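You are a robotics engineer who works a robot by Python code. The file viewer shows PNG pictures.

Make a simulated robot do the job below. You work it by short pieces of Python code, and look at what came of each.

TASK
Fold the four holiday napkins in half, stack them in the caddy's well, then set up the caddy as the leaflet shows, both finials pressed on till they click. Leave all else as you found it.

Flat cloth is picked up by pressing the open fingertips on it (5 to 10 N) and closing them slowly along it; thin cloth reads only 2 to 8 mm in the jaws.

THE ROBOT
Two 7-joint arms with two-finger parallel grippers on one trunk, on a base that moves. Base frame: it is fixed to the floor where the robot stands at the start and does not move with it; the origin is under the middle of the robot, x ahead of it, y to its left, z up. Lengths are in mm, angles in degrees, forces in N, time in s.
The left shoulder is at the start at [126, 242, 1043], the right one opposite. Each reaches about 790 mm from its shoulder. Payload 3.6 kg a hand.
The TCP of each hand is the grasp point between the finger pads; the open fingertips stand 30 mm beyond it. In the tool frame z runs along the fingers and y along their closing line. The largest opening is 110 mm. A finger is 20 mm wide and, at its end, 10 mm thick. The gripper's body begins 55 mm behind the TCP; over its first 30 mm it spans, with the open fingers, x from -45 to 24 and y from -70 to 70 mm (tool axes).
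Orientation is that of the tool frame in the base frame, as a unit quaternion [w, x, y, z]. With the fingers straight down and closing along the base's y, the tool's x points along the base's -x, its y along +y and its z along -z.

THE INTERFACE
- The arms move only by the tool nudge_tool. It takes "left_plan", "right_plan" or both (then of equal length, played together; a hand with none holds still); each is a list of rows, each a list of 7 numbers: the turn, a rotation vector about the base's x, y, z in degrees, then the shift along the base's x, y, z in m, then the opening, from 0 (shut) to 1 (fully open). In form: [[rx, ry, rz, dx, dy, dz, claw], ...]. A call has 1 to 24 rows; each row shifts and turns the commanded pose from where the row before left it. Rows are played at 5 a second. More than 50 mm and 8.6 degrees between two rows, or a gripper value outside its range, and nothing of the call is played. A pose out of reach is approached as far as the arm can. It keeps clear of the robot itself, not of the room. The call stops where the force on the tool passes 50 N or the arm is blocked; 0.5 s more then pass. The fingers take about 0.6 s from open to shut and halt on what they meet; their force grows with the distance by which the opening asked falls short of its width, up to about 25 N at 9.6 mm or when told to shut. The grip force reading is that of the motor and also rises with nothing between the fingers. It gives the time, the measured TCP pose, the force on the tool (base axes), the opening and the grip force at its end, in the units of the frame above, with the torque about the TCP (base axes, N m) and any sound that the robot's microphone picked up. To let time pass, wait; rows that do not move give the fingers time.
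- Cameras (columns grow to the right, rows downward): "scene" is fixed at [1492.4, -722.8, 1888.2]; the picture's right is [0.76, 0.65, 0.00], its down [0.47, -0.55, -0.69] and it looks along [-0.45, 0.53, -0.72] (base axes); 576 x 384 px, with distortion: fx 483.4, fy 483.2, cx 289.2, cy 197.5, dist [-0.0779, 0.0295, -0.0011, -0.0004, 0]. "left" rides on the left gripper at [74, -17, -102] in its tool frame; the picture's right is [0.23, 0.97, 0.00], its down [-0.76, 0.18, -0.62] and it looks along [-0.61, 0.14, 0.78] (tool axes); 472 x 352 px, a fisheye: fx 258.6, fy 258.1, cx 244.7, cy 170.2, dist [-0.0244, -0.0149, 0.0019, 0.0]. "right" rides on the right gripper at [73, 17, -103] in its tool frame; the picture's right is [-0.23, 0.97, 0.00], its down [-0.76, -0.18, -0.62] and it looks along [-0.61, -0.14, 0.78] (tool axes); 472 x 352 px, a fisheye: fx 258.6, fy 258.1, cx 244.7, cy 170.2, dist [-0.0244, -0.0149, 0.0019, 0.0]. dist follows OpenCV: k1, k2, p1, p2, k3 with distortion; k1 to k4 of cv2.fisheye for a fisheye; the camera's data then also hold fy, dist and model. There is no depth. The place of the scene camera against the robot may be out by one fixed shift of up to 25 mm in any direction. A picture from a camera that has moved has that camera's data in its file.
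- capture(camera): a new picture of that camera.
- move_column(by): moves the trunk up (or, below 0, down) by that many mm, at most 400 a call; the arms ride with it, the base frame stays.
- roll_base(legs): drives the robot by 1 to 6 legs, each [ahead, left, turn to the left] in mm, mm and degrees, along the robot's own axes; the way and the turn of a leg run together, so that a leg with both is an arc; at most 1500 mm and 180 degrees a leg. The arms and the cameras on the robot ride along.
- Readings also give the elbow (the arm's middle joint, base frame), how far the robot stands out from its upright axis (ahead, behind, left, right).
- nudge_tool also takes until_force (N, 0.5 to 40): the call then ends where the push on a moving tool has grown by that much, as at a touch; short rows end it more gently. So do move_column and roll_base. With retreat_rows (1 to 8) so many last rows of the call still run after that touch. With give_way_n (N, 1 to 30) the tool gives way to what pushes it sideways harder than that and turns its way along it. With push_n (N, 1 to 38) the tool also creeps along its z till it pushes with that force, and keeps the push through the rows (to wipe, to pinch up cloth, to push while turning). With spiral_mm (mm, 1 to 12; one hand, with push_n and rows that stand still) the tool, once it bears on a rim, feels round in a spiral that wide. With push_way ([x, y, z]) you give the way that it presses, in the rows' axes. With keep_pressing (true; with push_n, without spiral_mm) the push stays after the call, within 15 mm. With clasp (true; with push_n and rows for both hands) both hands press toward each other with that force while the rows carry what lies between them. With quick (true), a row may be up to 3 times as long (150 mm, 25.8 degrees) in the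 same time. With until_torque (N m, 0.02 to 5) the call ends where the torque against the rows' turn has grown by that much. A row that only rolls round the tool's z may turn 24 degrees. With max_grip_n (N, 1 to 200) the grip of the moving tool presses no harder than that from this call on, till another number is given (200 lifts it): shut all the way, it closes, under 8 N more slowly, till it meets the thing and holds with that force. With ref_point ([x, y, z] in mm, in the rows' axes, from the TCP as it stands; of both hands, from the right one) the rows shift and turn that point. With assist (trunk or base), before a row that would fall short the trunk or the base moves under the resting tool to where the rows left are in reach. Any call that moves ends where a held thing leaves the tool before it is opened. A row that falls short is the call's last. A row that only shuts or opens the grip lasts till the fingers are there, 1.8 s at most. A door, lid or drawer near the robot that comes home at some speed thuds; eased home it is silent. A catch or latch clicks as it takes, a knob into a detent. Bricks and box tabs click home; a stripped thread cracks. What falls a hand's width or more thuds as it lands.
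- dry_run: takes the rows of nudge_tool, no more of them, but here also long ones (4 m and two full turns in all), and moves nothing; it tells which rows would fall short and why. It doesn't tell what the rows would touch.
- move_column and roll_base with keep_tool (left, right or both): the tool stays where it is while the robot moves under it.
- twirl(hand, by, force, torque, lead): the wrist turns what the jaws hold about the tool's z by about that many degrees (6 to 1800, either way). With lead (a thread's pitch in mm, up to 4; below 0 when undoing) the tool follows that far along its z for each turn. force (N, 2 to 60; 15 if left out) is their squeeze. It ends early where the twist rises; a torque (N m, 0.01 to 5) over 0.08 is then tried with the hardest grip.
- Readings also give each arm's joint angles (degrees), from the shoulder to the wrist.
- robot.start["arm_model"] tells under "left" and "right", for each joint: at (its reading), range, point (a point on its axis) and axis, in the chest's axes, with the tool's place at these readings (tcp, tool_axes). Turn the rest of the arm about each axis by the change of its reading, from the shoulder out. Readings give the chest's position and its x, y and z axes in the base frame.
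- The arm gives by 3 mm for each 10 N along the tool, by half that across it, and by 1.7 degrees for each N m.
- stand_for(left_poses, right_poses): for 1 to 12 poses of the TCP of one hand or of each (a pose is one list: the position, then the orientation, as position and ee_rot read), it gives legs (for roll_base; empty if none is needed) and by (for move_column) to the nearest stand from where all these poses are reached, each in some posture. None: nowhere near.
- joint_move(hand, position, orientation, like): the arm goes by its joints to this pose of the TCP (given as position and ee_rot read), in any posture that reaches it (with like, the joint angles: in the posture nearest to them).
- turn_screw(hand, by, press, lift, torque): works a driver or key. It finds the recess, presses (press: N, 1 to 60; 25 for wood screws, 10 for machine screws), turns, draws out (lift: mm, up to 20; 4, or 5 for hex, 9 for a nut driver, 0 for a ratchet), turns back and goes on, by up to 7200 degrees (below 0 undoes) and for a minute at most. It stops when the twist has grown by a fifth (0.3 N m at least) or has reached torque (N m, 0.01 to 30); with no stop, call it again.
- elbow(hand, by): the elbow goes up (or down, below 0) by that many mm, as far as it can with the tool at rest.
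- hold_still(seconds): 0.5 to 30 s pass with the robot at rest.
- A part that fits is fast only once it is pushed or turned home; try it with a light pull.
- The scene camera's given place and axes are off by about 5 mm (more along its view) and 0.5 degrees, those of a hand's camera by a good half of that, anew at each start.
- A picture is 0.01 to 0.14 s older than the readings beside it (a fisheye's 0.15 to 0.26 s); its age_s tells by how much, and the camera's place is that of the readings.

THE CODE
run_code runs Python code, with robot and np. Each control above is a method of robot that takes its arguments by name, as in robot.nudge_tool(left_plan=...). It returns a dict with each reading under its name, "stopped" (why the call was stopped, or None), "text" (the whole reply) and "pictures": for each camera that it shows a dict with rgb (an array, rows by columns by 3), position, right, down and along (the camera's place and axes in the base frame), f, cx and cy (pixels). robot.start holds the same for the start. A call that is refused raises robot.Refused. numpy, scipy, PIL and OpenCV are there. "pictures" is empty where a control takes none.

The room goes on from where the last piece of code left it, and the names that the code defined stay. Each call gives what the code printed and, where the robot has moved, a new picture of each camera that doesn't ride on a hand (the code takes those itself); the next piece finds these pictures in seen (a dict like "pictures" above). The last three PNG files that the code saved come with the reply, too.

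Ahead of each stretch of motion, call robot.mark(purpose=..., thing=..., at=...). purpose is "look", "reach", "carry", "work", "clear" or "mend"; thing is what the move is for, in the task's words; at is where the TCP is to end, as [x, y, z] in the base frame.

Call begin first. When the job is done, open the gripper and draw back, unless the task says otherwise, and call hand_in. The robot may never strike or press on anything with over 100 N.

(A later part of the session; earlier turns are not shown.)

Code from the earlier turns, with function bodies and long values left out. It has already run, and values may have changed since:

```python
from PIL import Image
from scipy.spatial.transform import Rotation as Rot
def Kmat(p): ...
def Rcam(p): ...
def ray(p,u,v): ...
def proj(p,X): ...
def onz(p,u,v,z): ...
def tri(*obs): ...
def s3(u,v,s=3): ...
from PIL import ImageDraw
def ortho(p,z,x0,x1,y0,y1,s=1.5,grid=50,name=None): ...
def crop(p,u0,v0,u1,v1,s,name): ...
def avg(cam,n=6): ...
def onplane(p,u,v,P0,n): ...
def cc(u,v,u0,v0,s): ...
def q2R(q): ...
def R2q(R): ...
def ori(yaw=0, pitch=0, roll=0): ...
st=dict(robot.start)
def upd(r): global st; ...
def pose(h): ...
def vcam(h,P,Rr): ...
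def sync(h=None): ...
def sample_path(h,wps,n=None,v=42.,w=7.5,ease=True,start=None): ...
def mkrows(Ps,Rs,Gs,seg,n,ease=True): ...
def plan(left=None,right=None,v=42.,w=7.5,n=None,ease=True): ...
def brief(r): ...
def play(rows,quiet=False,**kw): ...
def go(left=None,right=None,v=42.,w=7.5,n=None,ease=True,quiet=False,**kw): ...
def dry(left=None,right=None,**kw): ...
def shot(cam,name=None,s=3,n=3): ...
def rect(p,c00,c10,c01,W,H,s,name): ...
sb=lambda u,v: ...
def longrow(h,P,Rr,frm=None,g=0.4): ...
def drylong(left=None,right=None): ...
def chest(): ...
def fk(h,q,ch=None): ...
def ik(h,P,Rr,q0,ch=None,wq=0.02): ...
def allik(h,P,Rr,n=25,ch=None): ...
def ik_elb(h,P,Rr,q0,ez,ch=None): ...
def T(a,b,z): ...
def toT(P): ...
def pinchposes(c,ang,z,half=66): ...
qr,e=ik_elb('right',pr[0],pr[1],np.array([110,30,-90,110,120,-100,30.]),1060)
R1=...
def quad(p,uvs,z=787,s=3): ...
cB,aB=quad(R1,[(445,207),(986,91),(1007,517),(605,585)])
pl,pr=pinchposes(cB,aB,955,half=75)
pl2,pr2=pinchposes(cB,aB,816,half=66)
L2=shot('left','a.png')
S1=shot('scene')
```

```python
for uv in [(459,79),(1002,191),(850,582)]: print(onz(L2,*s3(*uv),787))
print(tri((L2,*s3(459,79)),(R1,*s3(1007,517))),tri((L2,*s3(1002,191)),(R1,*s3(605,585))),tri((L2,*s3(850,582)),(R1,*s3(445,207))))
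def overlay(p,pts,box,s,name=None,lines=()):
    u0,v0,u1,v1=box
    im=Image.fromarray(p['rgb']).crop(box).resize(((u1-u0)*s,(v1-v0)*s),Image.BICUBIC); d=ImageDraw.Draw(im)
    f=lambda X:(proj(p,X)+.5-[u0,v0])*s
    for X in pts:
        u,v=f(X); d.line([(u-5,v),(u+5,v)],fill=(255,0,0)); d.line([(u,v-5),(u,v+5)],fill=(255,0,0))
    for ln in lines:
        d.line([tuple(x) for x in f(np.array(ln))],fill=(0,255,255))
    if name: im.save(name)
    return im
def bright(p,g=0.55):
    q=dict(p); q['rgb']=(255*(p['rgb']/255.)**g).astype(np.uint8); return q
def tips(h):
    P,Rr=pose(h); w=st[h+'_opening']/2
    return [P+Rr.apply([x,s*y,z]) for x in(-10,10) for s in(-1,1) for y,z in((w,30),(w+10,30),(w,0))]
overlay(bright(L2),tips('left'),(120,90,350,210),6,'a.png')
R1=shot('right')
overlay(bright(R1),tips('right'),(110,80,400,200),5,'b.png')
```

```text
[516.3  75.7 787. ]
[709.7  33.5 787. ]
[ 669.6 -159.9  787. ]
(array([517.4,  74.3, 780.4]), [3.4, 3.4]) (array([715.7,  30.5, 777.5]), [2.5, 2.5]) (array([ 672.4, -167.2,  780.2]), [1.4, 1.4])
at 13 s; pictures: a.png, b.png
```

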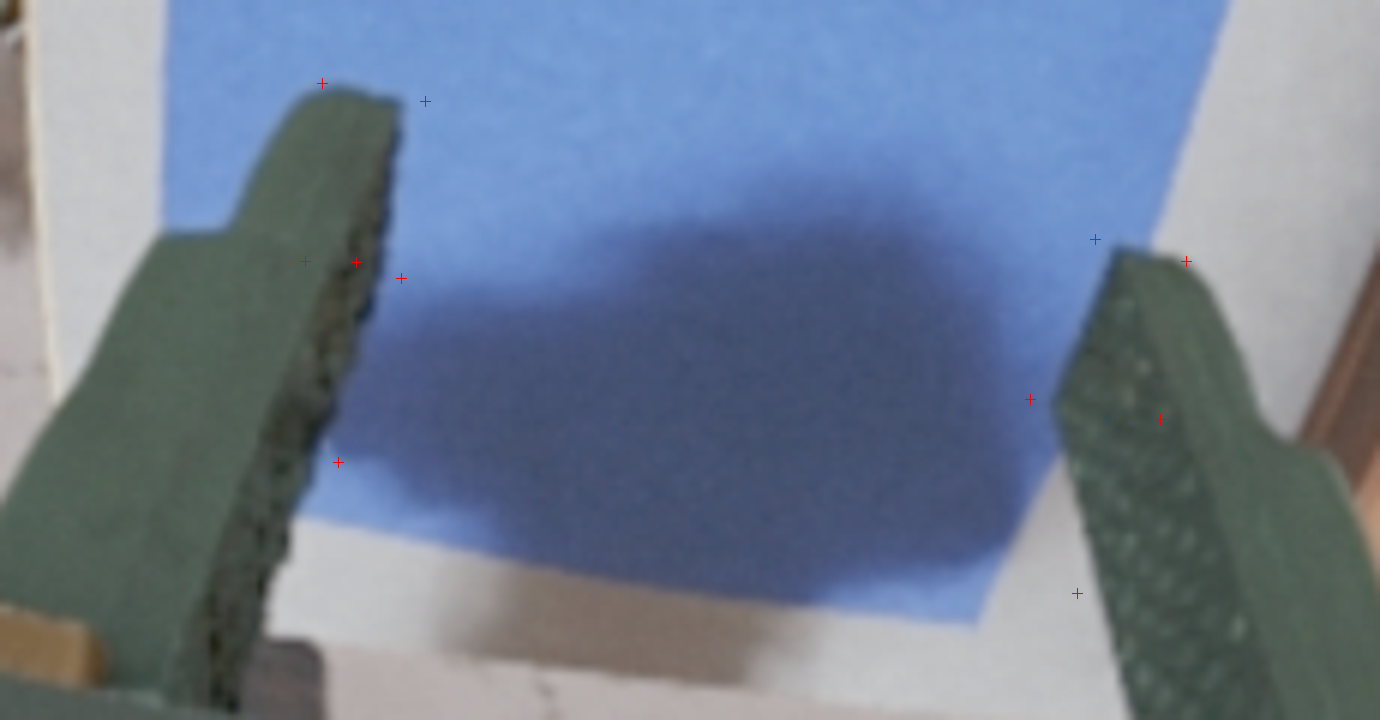

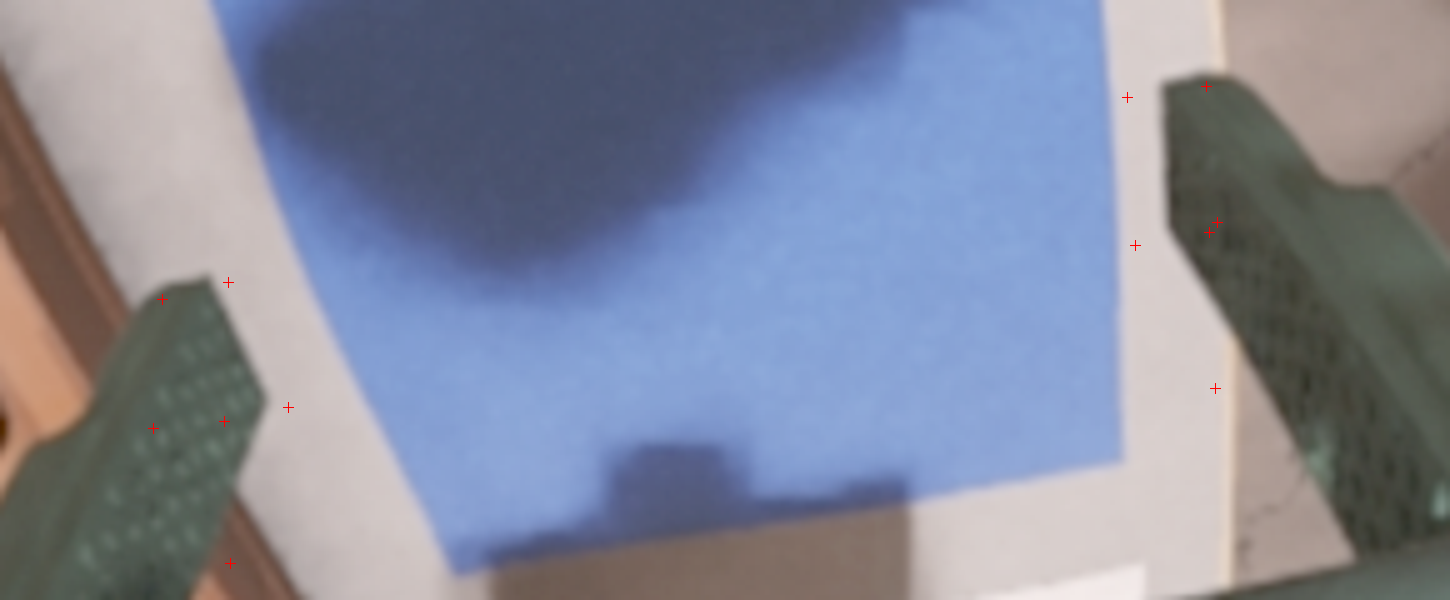

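```python
OL=ori(-12.6-90); OR=ori(-12.6+90)
robot.mark(purpose='reach',thing='blue napkin',at=[606,22,816])
go(left=[([606,22.4,827],OL,0.4)],right=[([580.8,-113.7,827],OR,0.4)],v=35)
def still(n,g,hands=('left','right')): return {h:[[0,0,0,0,0,0,float(x)] for x in (np.full(n,g) if np.isscalar(g) else g)] for h in hands}
r=play(still(4,0.4),push_n=7)
print(r['text'])
L3=shot('left','a.png',2); R3=shot('right','b.png',2)
```

```text
t=14.4 stopped=None
 left: P=[605.8, 22.9, 827.9] F=[0.1, -0.4, 0.6] M=[0.05, 0.01, 0.01] open=43.1 gf=0.0
 right: P=[580.1, -113.5, 827.0] F=[-0.2, 0.0, -0.2] M=[0.0, -0.01, -0.01] open=44.5 gf=0.0
  > left joints allow a turn about the tool's z of: [180.0, -210.0]
  > right joints allow a turn about the tool's z of: [180.0, -220.0]
t=15.6 stopped=None
 left: P=[605.6, 22.0, 817.6] F=[-0.1, 0.2, 0.1] M=[-0.02, -0.01, -0.01] open=43.1 gf=0.1
 right: P=[580.1, -113.7, 816.7] F=[-0.1, -0.1, 0.2] M=[0.01, -0.01, -0.01] open=44.5 gf=0.1
  > left joints allow a turn about the tool's z of: [180.0, -210.0]
  > right joints allow a turn about the tool's z of: [180.0, -210.0]
time: 15.6
left_position: [605.6, 22.0, 817.6]
left_ee_rot: [-0.001, 0.781, 0.625, -0.001]
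left_ft_force: [-0.1, 0.2, 0.1]
left_mean force: [0.12, -0.44, 0.16]
left_moment: [-0.02, -0.01, -0.01]
left_opening: 43.1
left_gripper_force: 0.1
left_joint angles: [93.2, 6.8, -73.2, 68.7, 113.6, -122.2, -2.1]
left_elbow: [432.0, 251.2, 975.0]
right_position: [580.1, -113.7, 816.7]
right_ee_rot: [-0.002, -0.626, 0.78, 0.0]
right_ft_force: [-0.1, -0.1, 0.2]
right_mean force: [0.01, 0.05, -0.04]
right_moment: [0.01, -0.01, -0.01]
right_opening: 44.5
right_gripper_force: 0.1
right_joint angles: [90.8, 24.4, -72.5, 87.8, 117.8, -124.1, 25.6]
right_elbow: [411.9, -345.0, 967.0]
left joints allow a turn about the tool's z of: [180.0, -210.0]
right joints allow a turn about the tool's z of: [180.0, -210.0]
trunk travel left (down, up): [-162.0, 601.0]
robot x, y, heading: [0.2, -1.5, 0.0]
stands out: [670.0, 270.0, 320.0, 420.0]
chest position: [107.7, 0.0, 1048.7]
chest axes: [[0.9545, 0.0, -0.2981], [0.0, 1.0, 0.0001], [0.2981, -0.0001, 0.9545]]
at 16 s; pictures: scene, a.png, b.png
```

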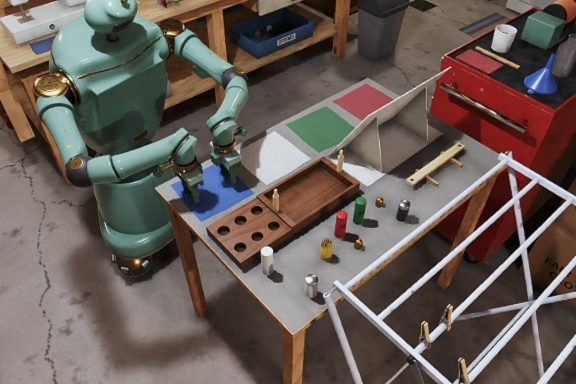

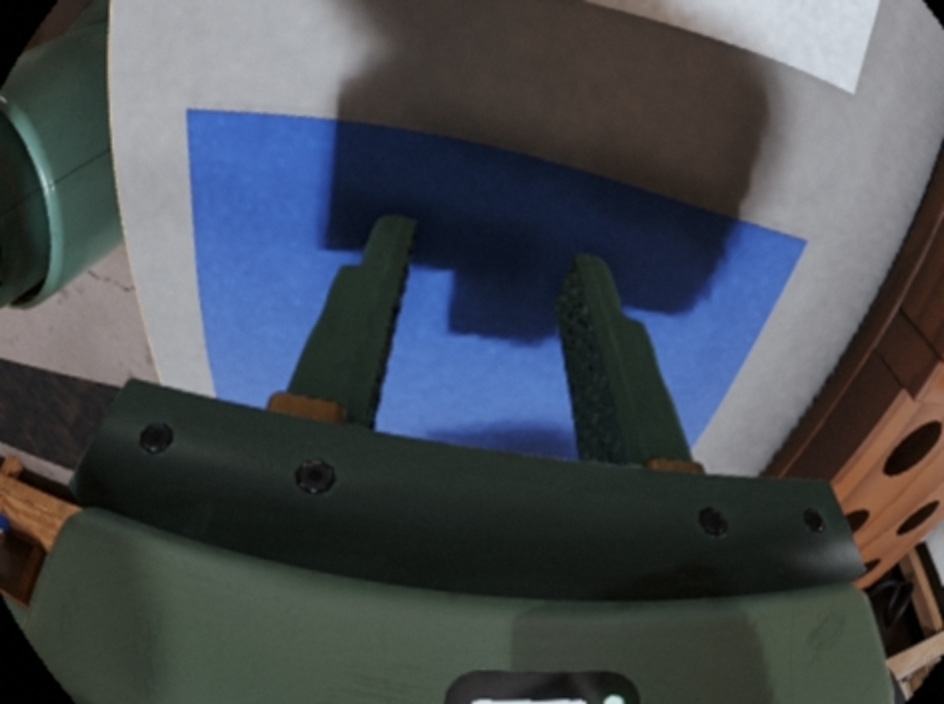

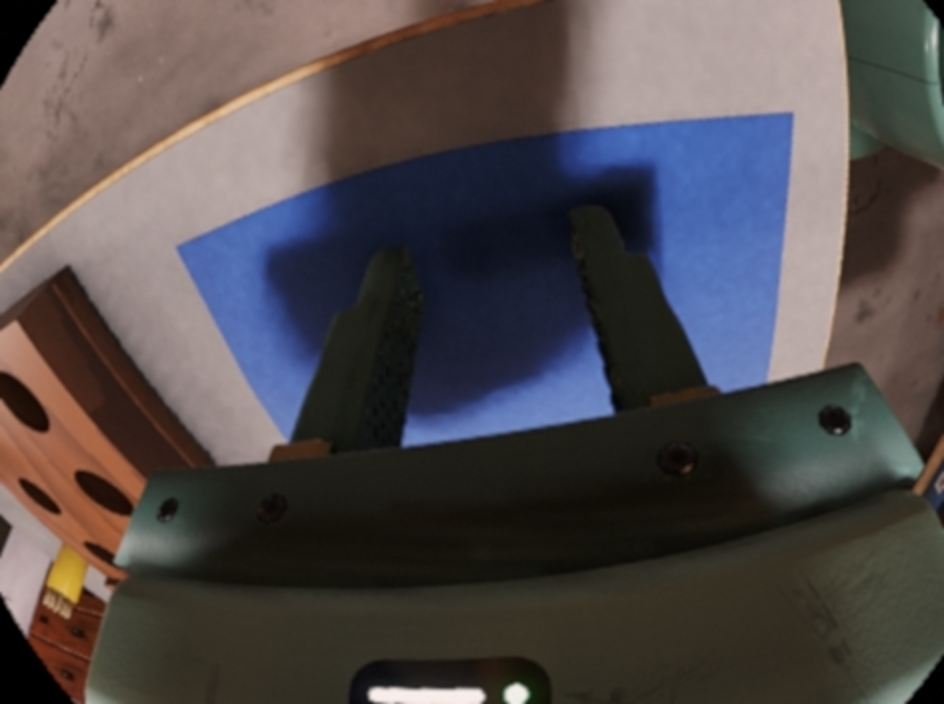

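```python
for h,p,uv in(('left',L3,[(187,109),(807,241)]),('right',R3,[(177,246),(793,112)])):
    P,Rr=pose(h); print(h,[Rr.inv().apply(onz(p,*s3(*x,2),786)-P) for x in uv])
r=play(still(6,0.4),push_n=7)
```

```text
left [array([ 33.8, -96.4,  31.9]), array([35.6, 98.9, 31.3])]
right [array([ 33.3, -98.6,  30.6]), array([32.7, 97.5, 31. ])]
t=17.0 stopped=None
 left: P=[606.0, 22.6, 811.9] F=[-0.7, 0.6, 8.1] M=[0.11, 0.08, -0.01] open=43.1 gf=0.0
 right: P=[579.9, -113.7, 811.0] F=[0.4, 0.4, 6.2] M=[-0.1, -0.12, 0.03] open=44.4 gf=0.0
  > left joints allow a turn about the tool's z of: [180.0, -210.0]
  > right joints allow a turn about the tool's z of: [180.0, -210.0]
at 17 s; pictures: scene
```

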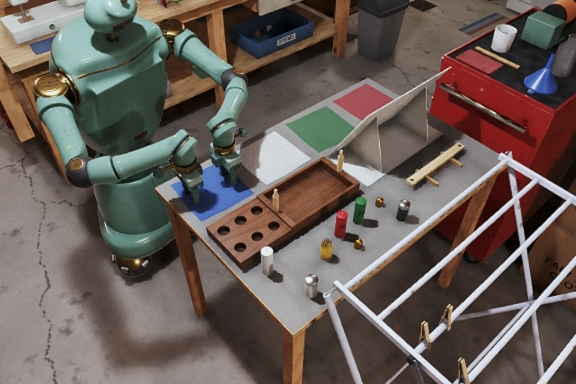

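```python
robot.mark(purpose='work',thing='blue napkin (pinch the fold)',at=st['left_position'])
r=play(still(0,np.r_[np.linspace(0.36,0,10),0,0]),push_n=7)
L3=shot('left','a.png',2); R3=shot('right','b.png',2); S1=shot('scene'); crop(S1,150,140,290,240,8,'c.png')
```

```text
t=26.0 stopped=None
 left: P=[605.6, 22.1, 812.0] F=[0.7, -1.3, 6.8] M=[-0.09, 0.02, -0.01] open=4.7 gf=3.6
 right: P=[579.8, -113.6, 811.2] F=[1.5, 1.5, 7.2] M=[0.01, -0.06, -0.04] open=2.1 gf=24.9
  > left joints allow a turn about the tool's z of: [180.0, -210.0]
  > right joints allow a turn about the tool's z of: [180.0, -210.0]
at 26 s; pictures: scene, a.png, b.png, c.png
```

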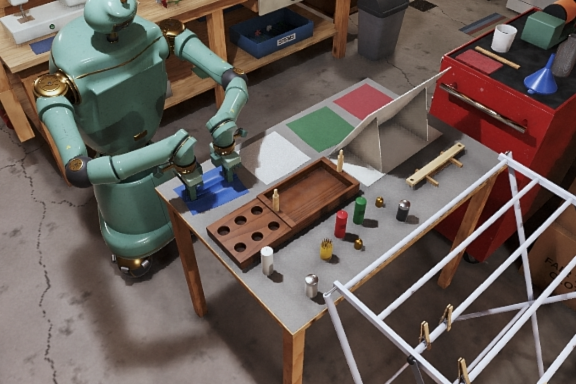

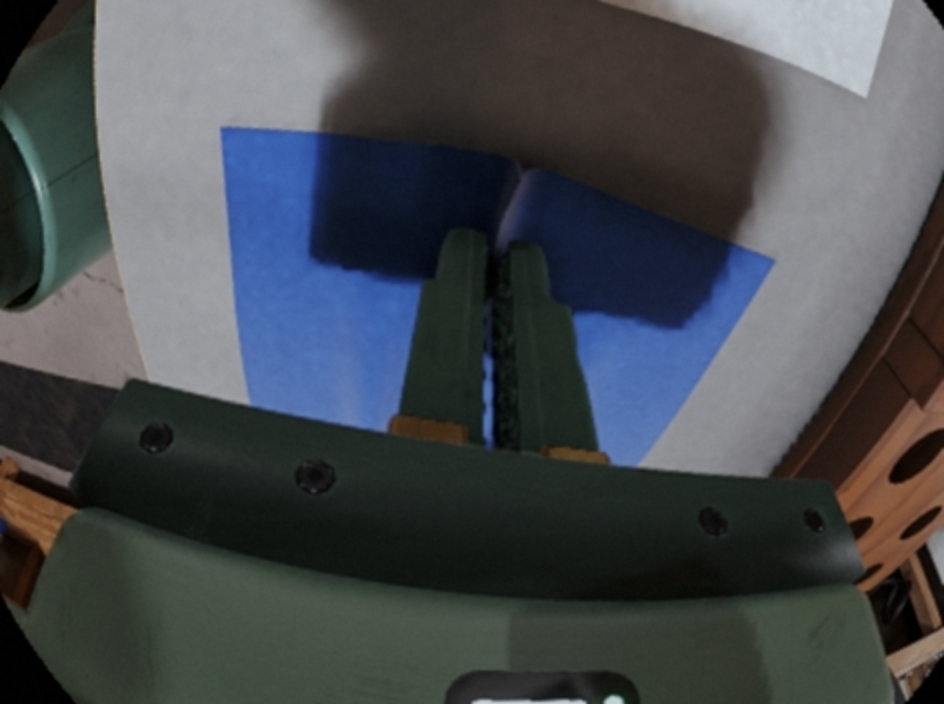

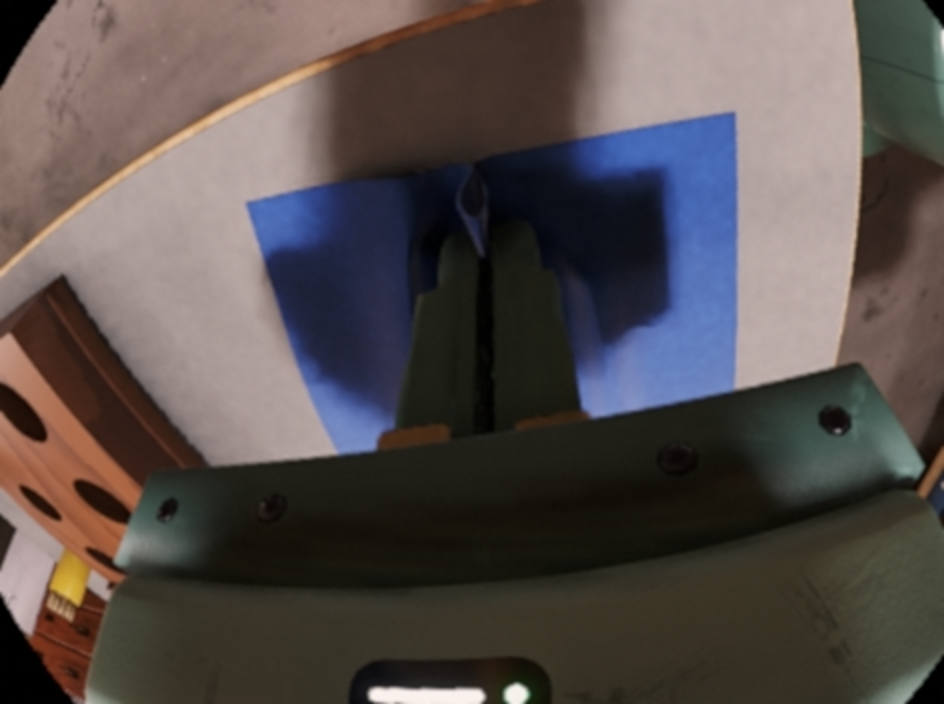

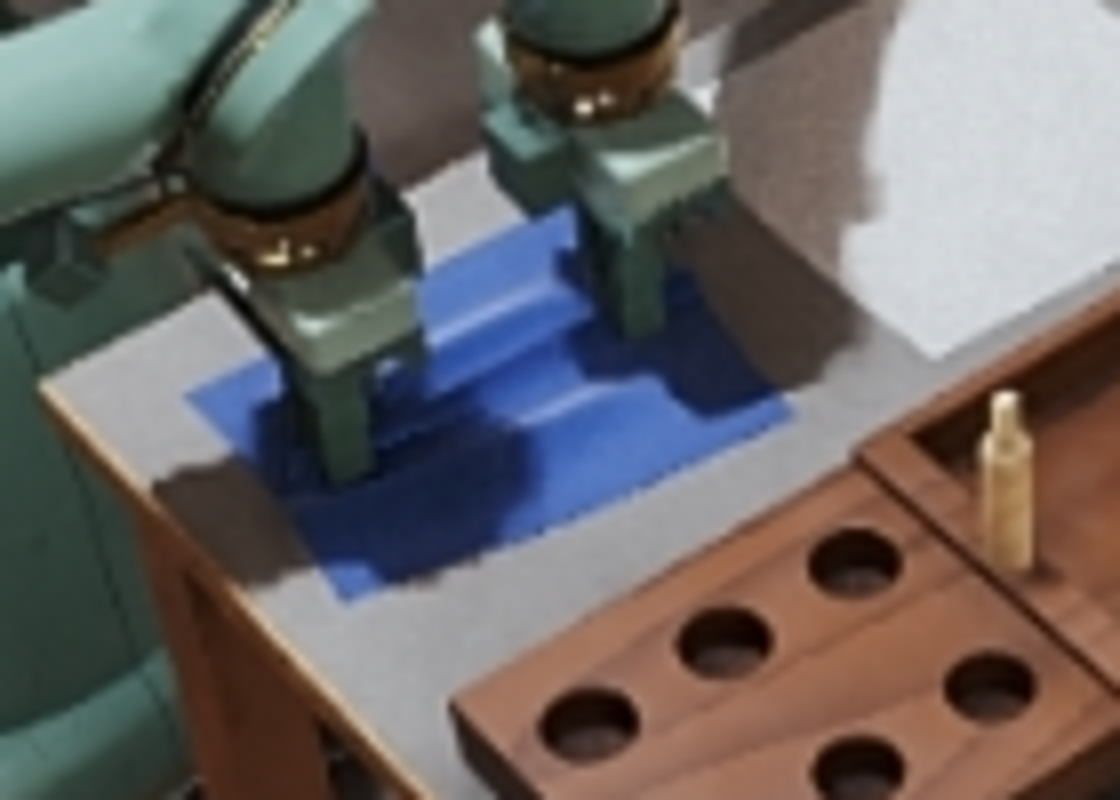

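```python
r=upd(robot.capture(camera='left')); brief(r)
for h,p,uv in(('left',L3,[(221,127),(776,261)]),('right',R3,[(247,203),(735,112)])):
    P,Rr=pose(h); print(h,[Rr.inv().apply(onz(p,*s3(*x,2),782)-P) for x in uv])
L3=shot('left',n=6); crop(bright(L3),190,50,320,230,7,'a.png')
R3=shot('right',n=6); crop(bright(R3),180,50,310,230,7,'b.png')
```

```text
Traceback (most recent call last):
  File "code19", line 2, in <module>
    r=upd(robot.capture(camera='left')); brief(r)
                                         ~~~~~^^^
  File "code5", line 37, in brief
    s=f"t={r['time']} stopped={r['stopped']}"
           ~^^^^^^^^
KeyError: 'time'
at 26 s; pictures: none, as the robot has not moved
```

```python
for h,p,uv in(('left',L3,[(221,127),(776,261)]),('right',R3,[(247,203),(735,112)])):
    P,Rr=pose(h); print(h,[Rr.inv().apply(onz(p,*s3(*x,2),782)-P) for x in uv])
L3=shot('left',n=6); crop(bright(L3),190,50,320,230,6,'a.png')
R3=shot('right',n=6); crop(bright(R3),180,50,310,230,6,'b.png')
```

```text
left [array([ 29.5, -83.3,  29.6]), array([25.3, 89.8, 30.4])]
right [array([ 38.3, -65.1,  29.6]), array([34.3, 76.5, 28.6])]
at 26 s; pictures: a.png, b.png
```

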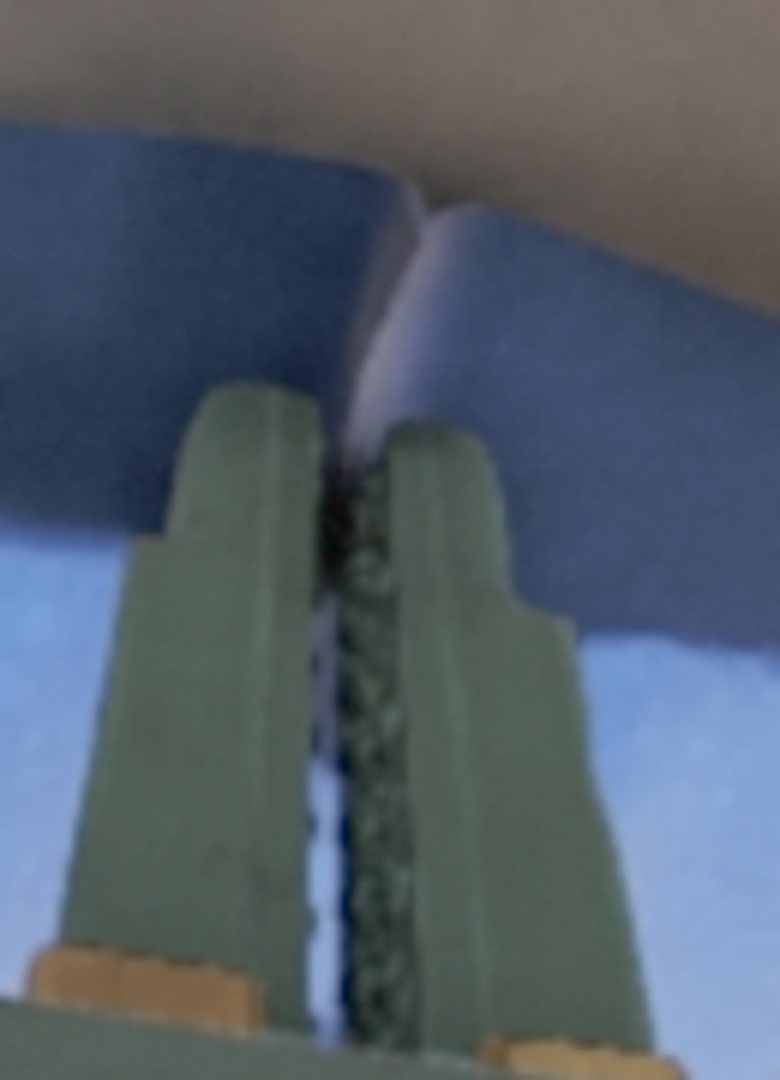

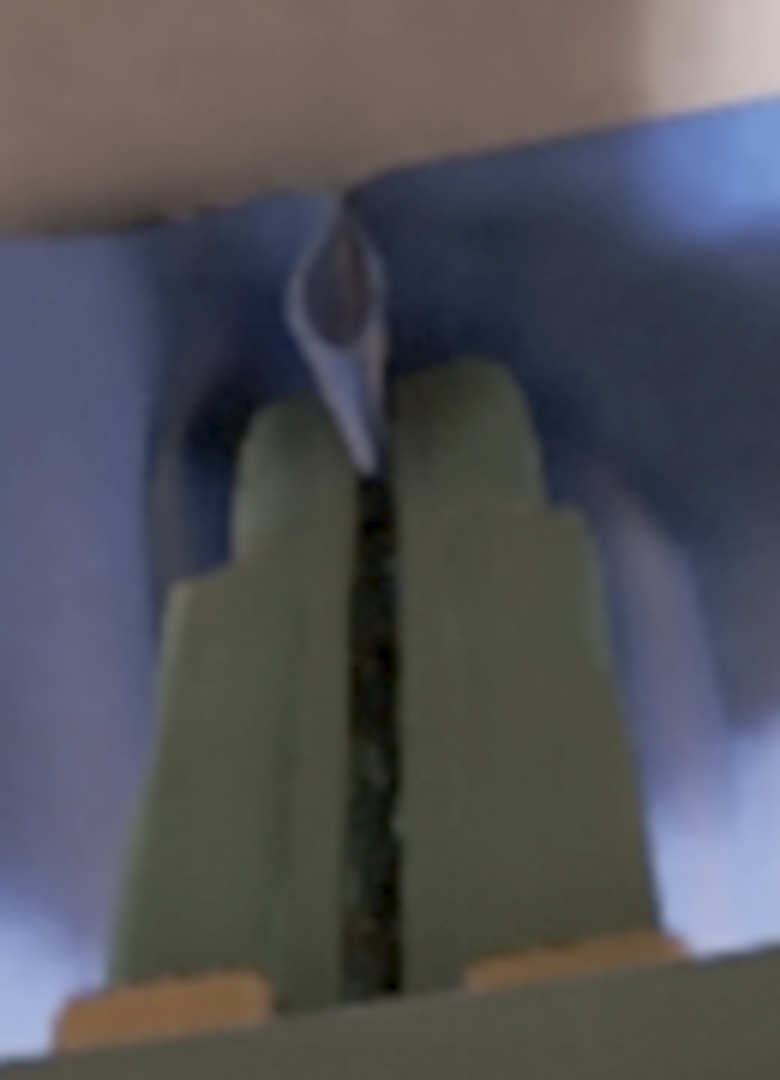

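```python
r=play(still(2,0.0))
L3=shot('left',n=6); crop(bright(L3),190,50,320,230,5,'a.png')
```

```text
t=26.5 stopped=None
 left: P=[605.6, 22.1, 812.0] F=[0.7, -1.4, 6.9] M=[-0.08, 0.02, 0.0] open=4.7 gf=3.5
 right: P=[579.8, -113.6, 811.2] F=[1.6, 1.6, 7.2] M=[0.01, -0.04, -0.04] open=2.1 gf=25.3
  > left joints allow a turn about the tool's z of: [180.0, -210.0]
  > right joints allow a turn about the tool's z of: [180.0, -210.0]
at 27 s; pictures: scene, a.png
```

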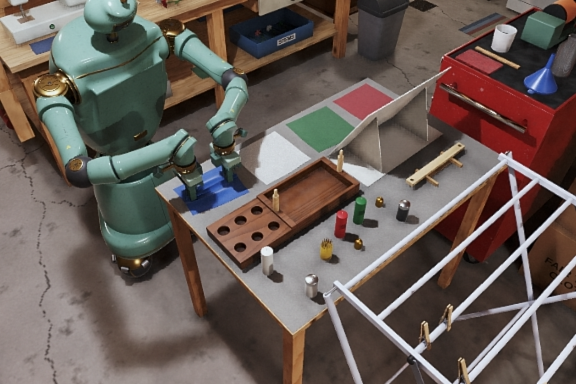

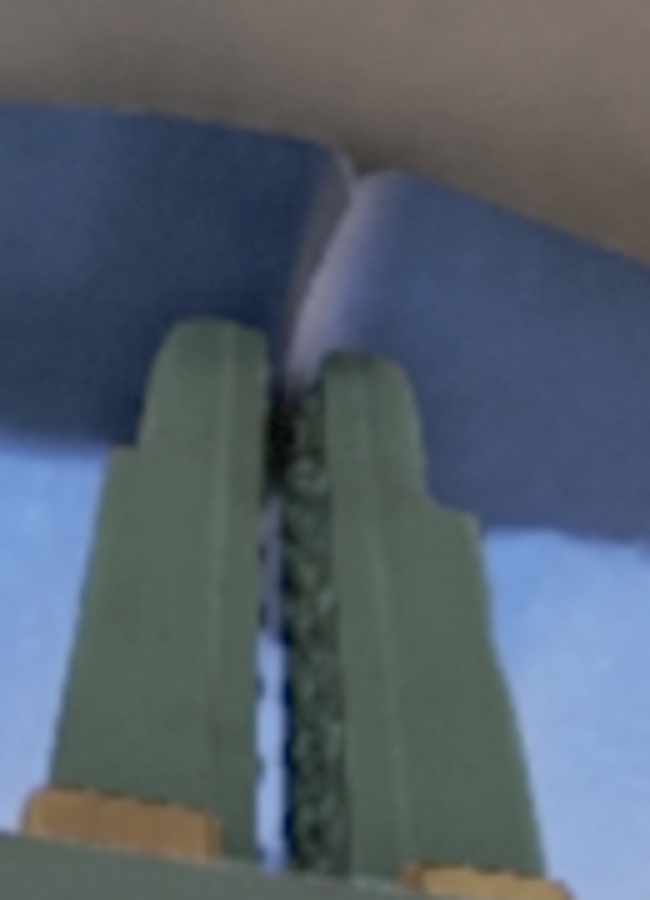

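```python
robot.mark(purpose='mend',thing='blue napkin (left pinch)',at=[605.6,22,820])
r=play({'left':[[0,0,0,0,0,0.008,0.0],[0,0,0,0,0,0.002,0.36],[0,0,0,0,0,0,0.36]]})
L3=shot('left','a.png',3); S1=shot('scene'); crop(S1,150,140,290,240,8,'c.png')
```

```text
t=27.8 stopped=None
 left: P=[606.1, 22.3, 818.1] F=[0.3, -0.3, 0.4] M=[0.03, 0.03, -0.02] open=39.7 gf=0.0
 right: P=[579.8, -113.6, 811.2] F=[0.7, 1.0, 7.6] M=[-0.03, -0.03, -0.02] open=2.1 gf=25.0
  > left joints allow a turn about the tool's z of: [180.0, -210.0]
at 28 s; pictures: scene, a.png, c.png
```

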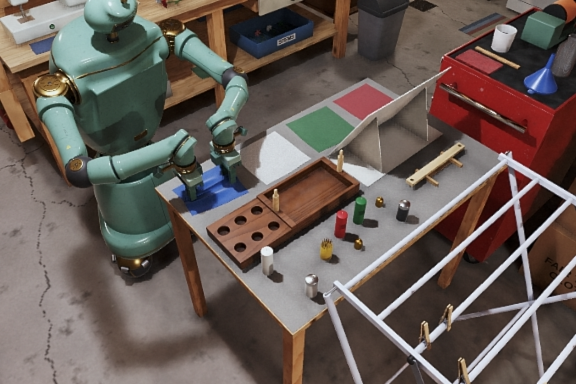

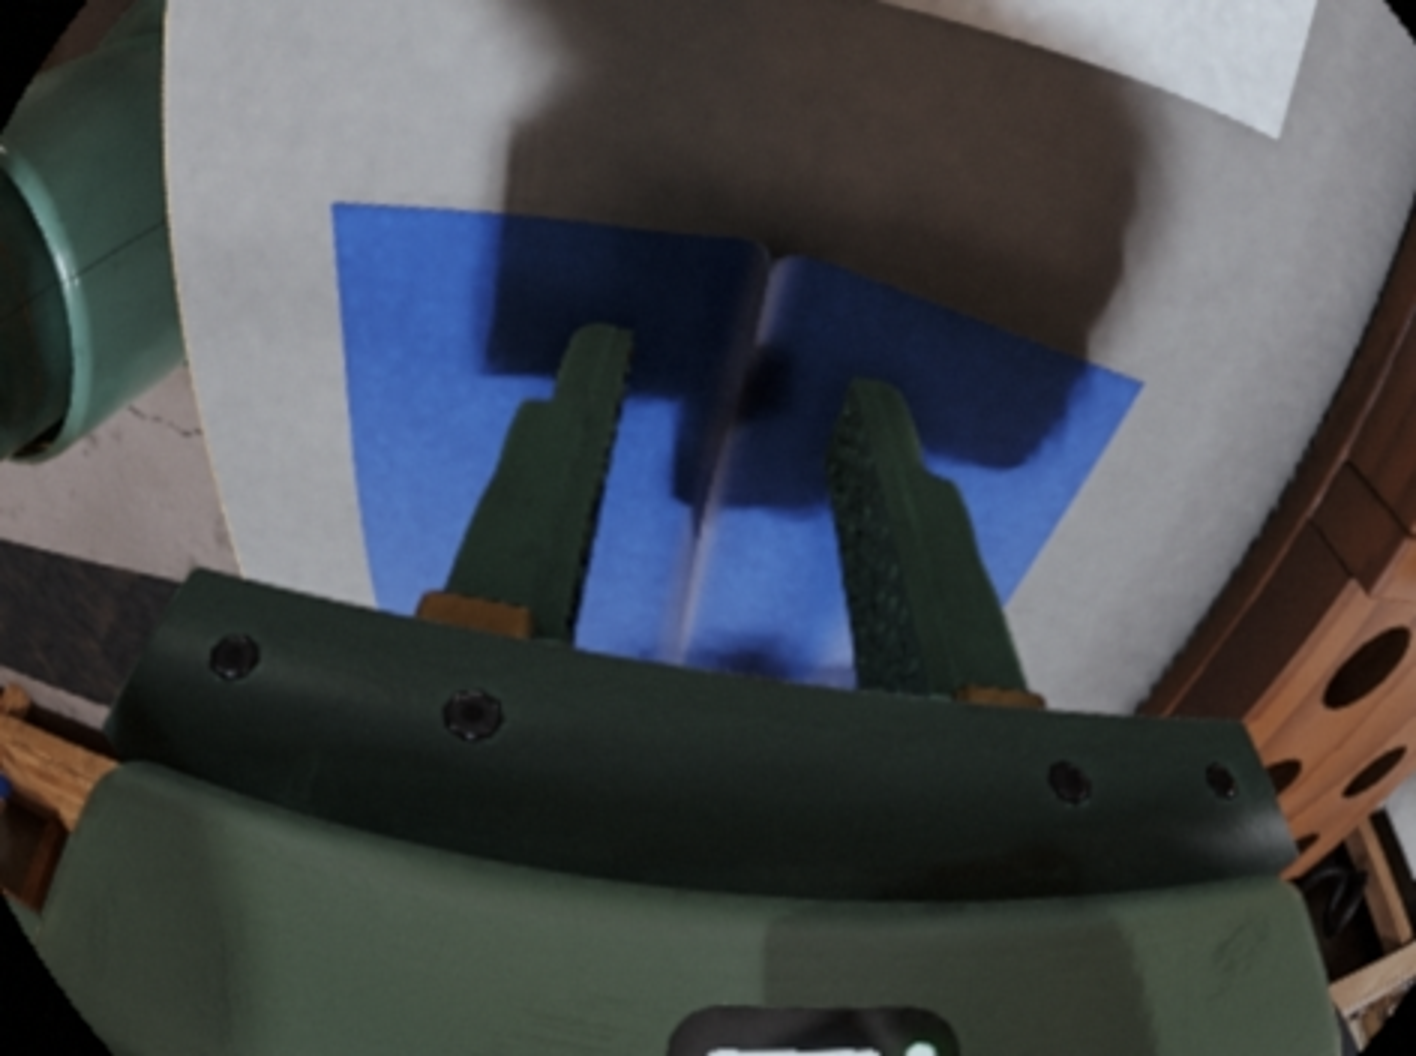

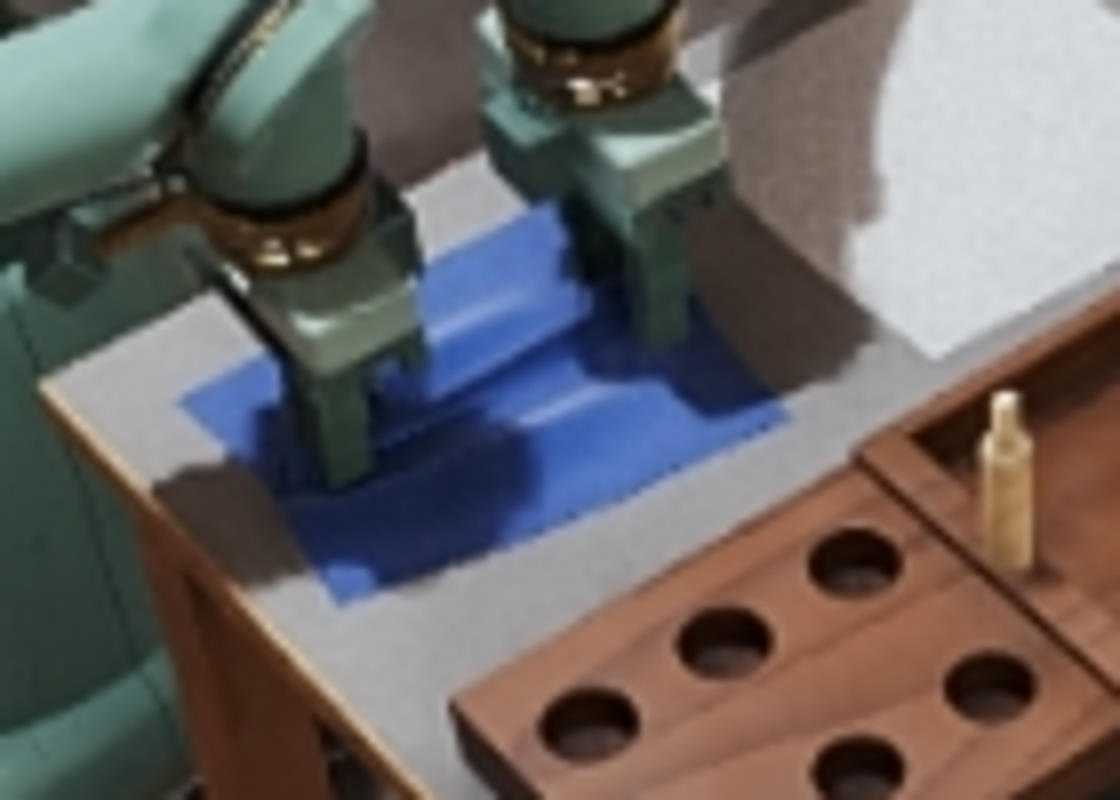

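```python
r=play({'left':[[0,0,0,0,0,-0.004,0.3],[0,0,0,0,0,0,0.3],[0,0,0,0,0,0,0.3],[0,0,0,0,0,0,0.3],[0,0,0,0,0,0,0.3]]},push_n=7)
if st['left_ft_force'][2]>4.5:
    r=play(still(0,[0.22,0.14,0,0],hands=('left',)),push_n=7)
L3=shot('left','a.png',3); S1=shot('scene'); crop(S1,150,140,290,240,8,'c.png')
```

```text
t=29.0 stopped=None
 left: P=[606.3, 22.0, 812.1] F=[-0.4, 0.8, 8.0] M=[0.03, 0.19, -0.01] open=32.8 gf=0.3
 right: P=[579.7, -113.7, 811.2] F=[1.9, 1.1, 7.7] M=[-0.03, -0.02, -0.01] open=2.1 gf=24.5
  > left joints allow a turn about the tool's z of: [180.0, -210.0]
t=30.8 stopped=None
 left: P=[605.8, 21.6, 812.1] F=[-0.5, 0.6, 7.2] M=[0.08, 0.06, -0.01] open=2.0 gf=25.5
 right: P=[579.7, -113.6, 811.2] F=[1.9, 0.9, 7.2] M=[-0.01, -0.02, -0.01] open=2.1 gf=25.7
  > left joints allow a turn about the tool's z of: [180.0, -210.0]
at 31 s; pictures: scene, a.png, c.png
```

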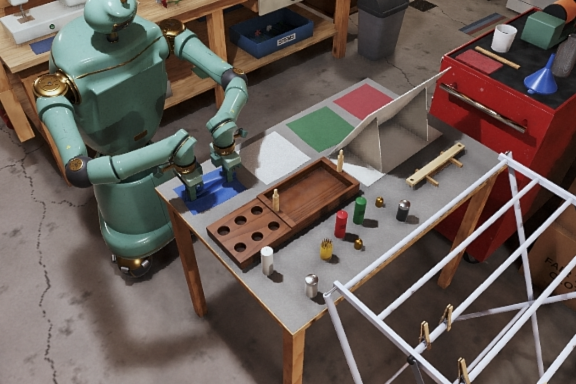

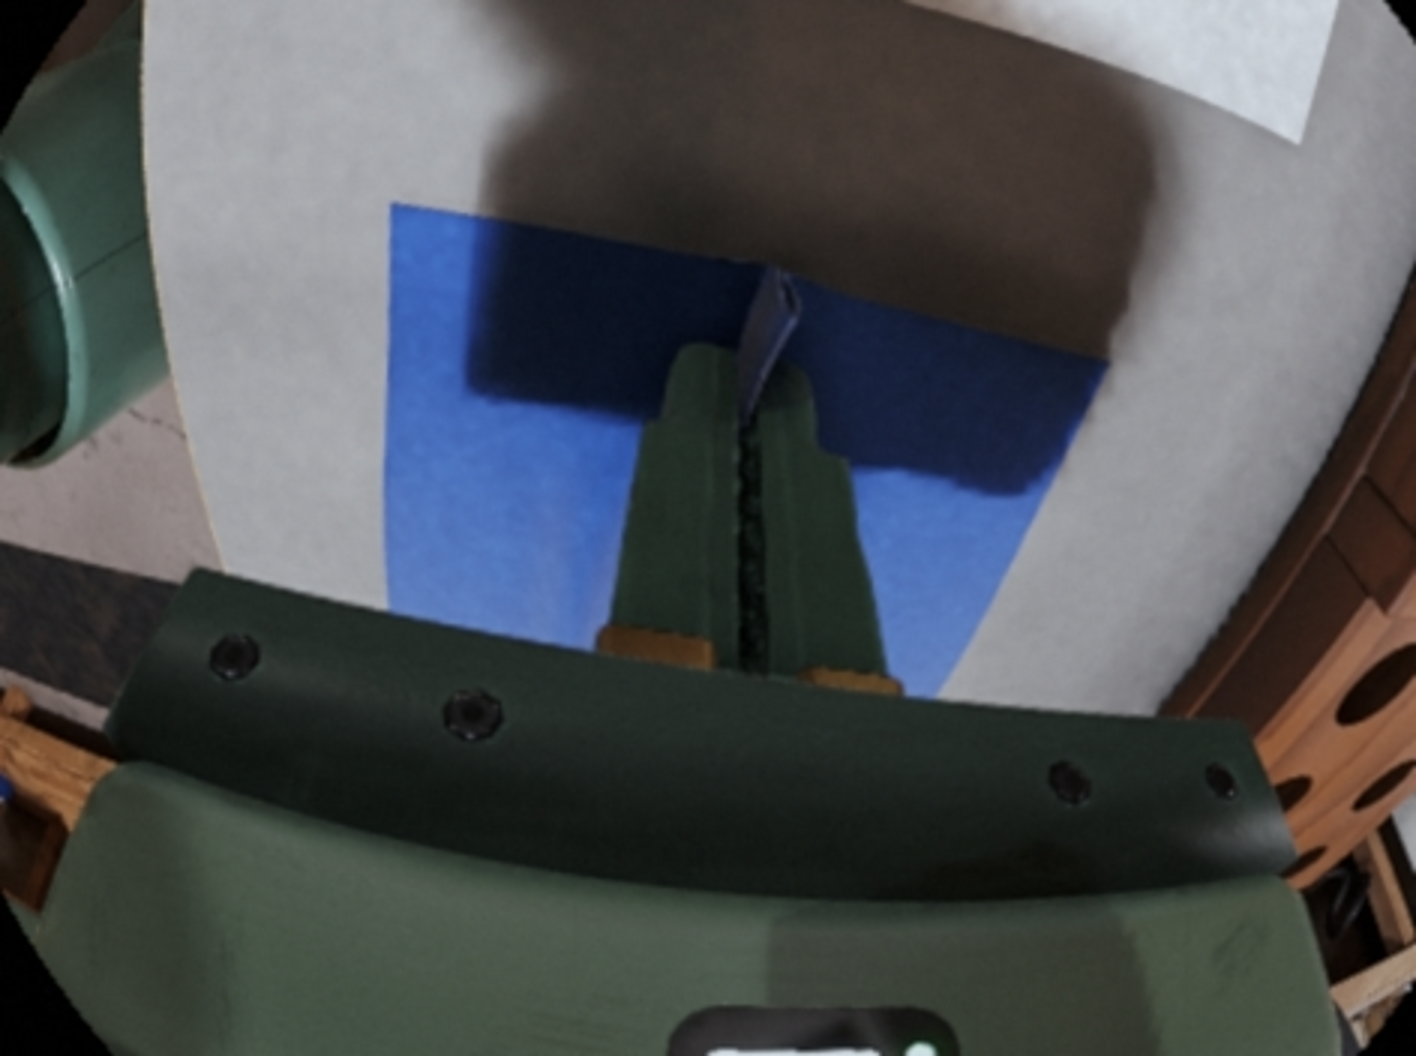

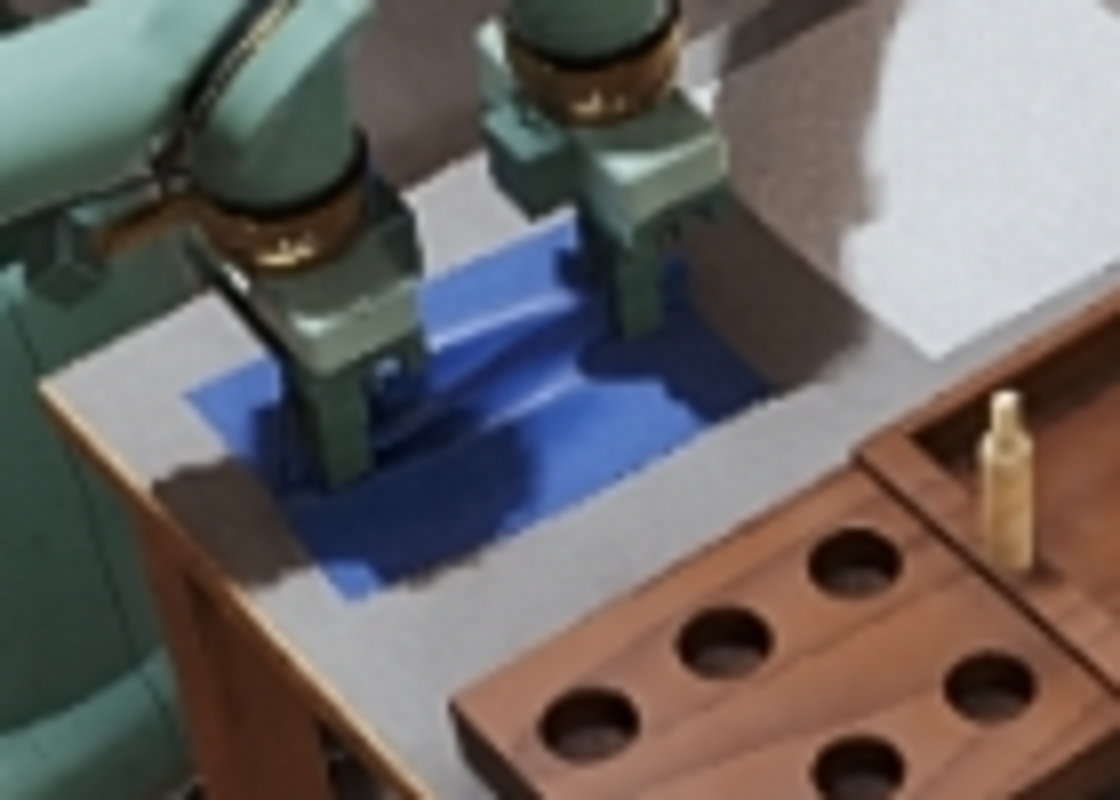

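```python
def pair(c,ang,half,pitch=0,dz=0):
    e=np.array([-np.sin(np.radians(ang)),np.cos(np.radians(ang)),0]); c=np.array(c,float)
    Rp=Rot.from_rotvec(-pitch*e,degrees=True)
    return (c+half*e+[0,0,dz],Rp*ori(ang-90)),(c-half*e-[0,0,dz],Rp*ori(ang+90))
def gopair(wps,**kw):
    """wps: (centre,ang,half,pitch,claw)"""
    Ls=[];Rs=[]
    for c,ang,half,pitch,g in wps:
        l,r=pair(c,ang,half,pitch); Ls.append((*l,g)); Rs.append((*r,g))
    return go(left=Ls,right=Rs,**kw)
def pairnow():
    l,r=pose('left')[0],pose('right')[0]; d=l-r
    return (l+r)/2,np.degrees(np.arctan2(-d[0],d[1])),np.hypot(d[0],d[1])/2
sync(); c,ang,half=pairnow(); print(c,ang,half)
robot.mark(purpose='work',thing='blue napkin (fold in half)',at=[520,0,915])
gopair([(c+[0,0,45],-12,half-1,0,0),(c+[-15,8,90],-9,half-1.5,0,0),([520,0,915],0,half-1.5,0,0)],v=22)
L3=shot('left','a.png',2); R3=shot('right','b.png',2); S1=shot('scene'); crop(S1,150,120,290,230,8,'c.png')
```

```text
[592.8 -46.  811.7] -10.926388618001356 68.84811181143604
t=33.4 stopped=None
 left: P=[520.3, 67.7, 911.8] F=[-0.2, -0.7, -0.1] M=[0.08, -0.03, -0.03] open=2.0 gf=25.2
 right: P=[520.6, -67.9, 912.2] F=[0.2, 0.3, 0.0] M=[-0.03, 0.05, -0.02] open=2.1 gf=25.1
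  > left joints allow a turn about the tool's z of: [230.0, -190.0]
  > right joints allow a turn about the tool's z of: [190.0, -230.0]
at 34 s; pictures: scene, a.png, b.png, c.png
```

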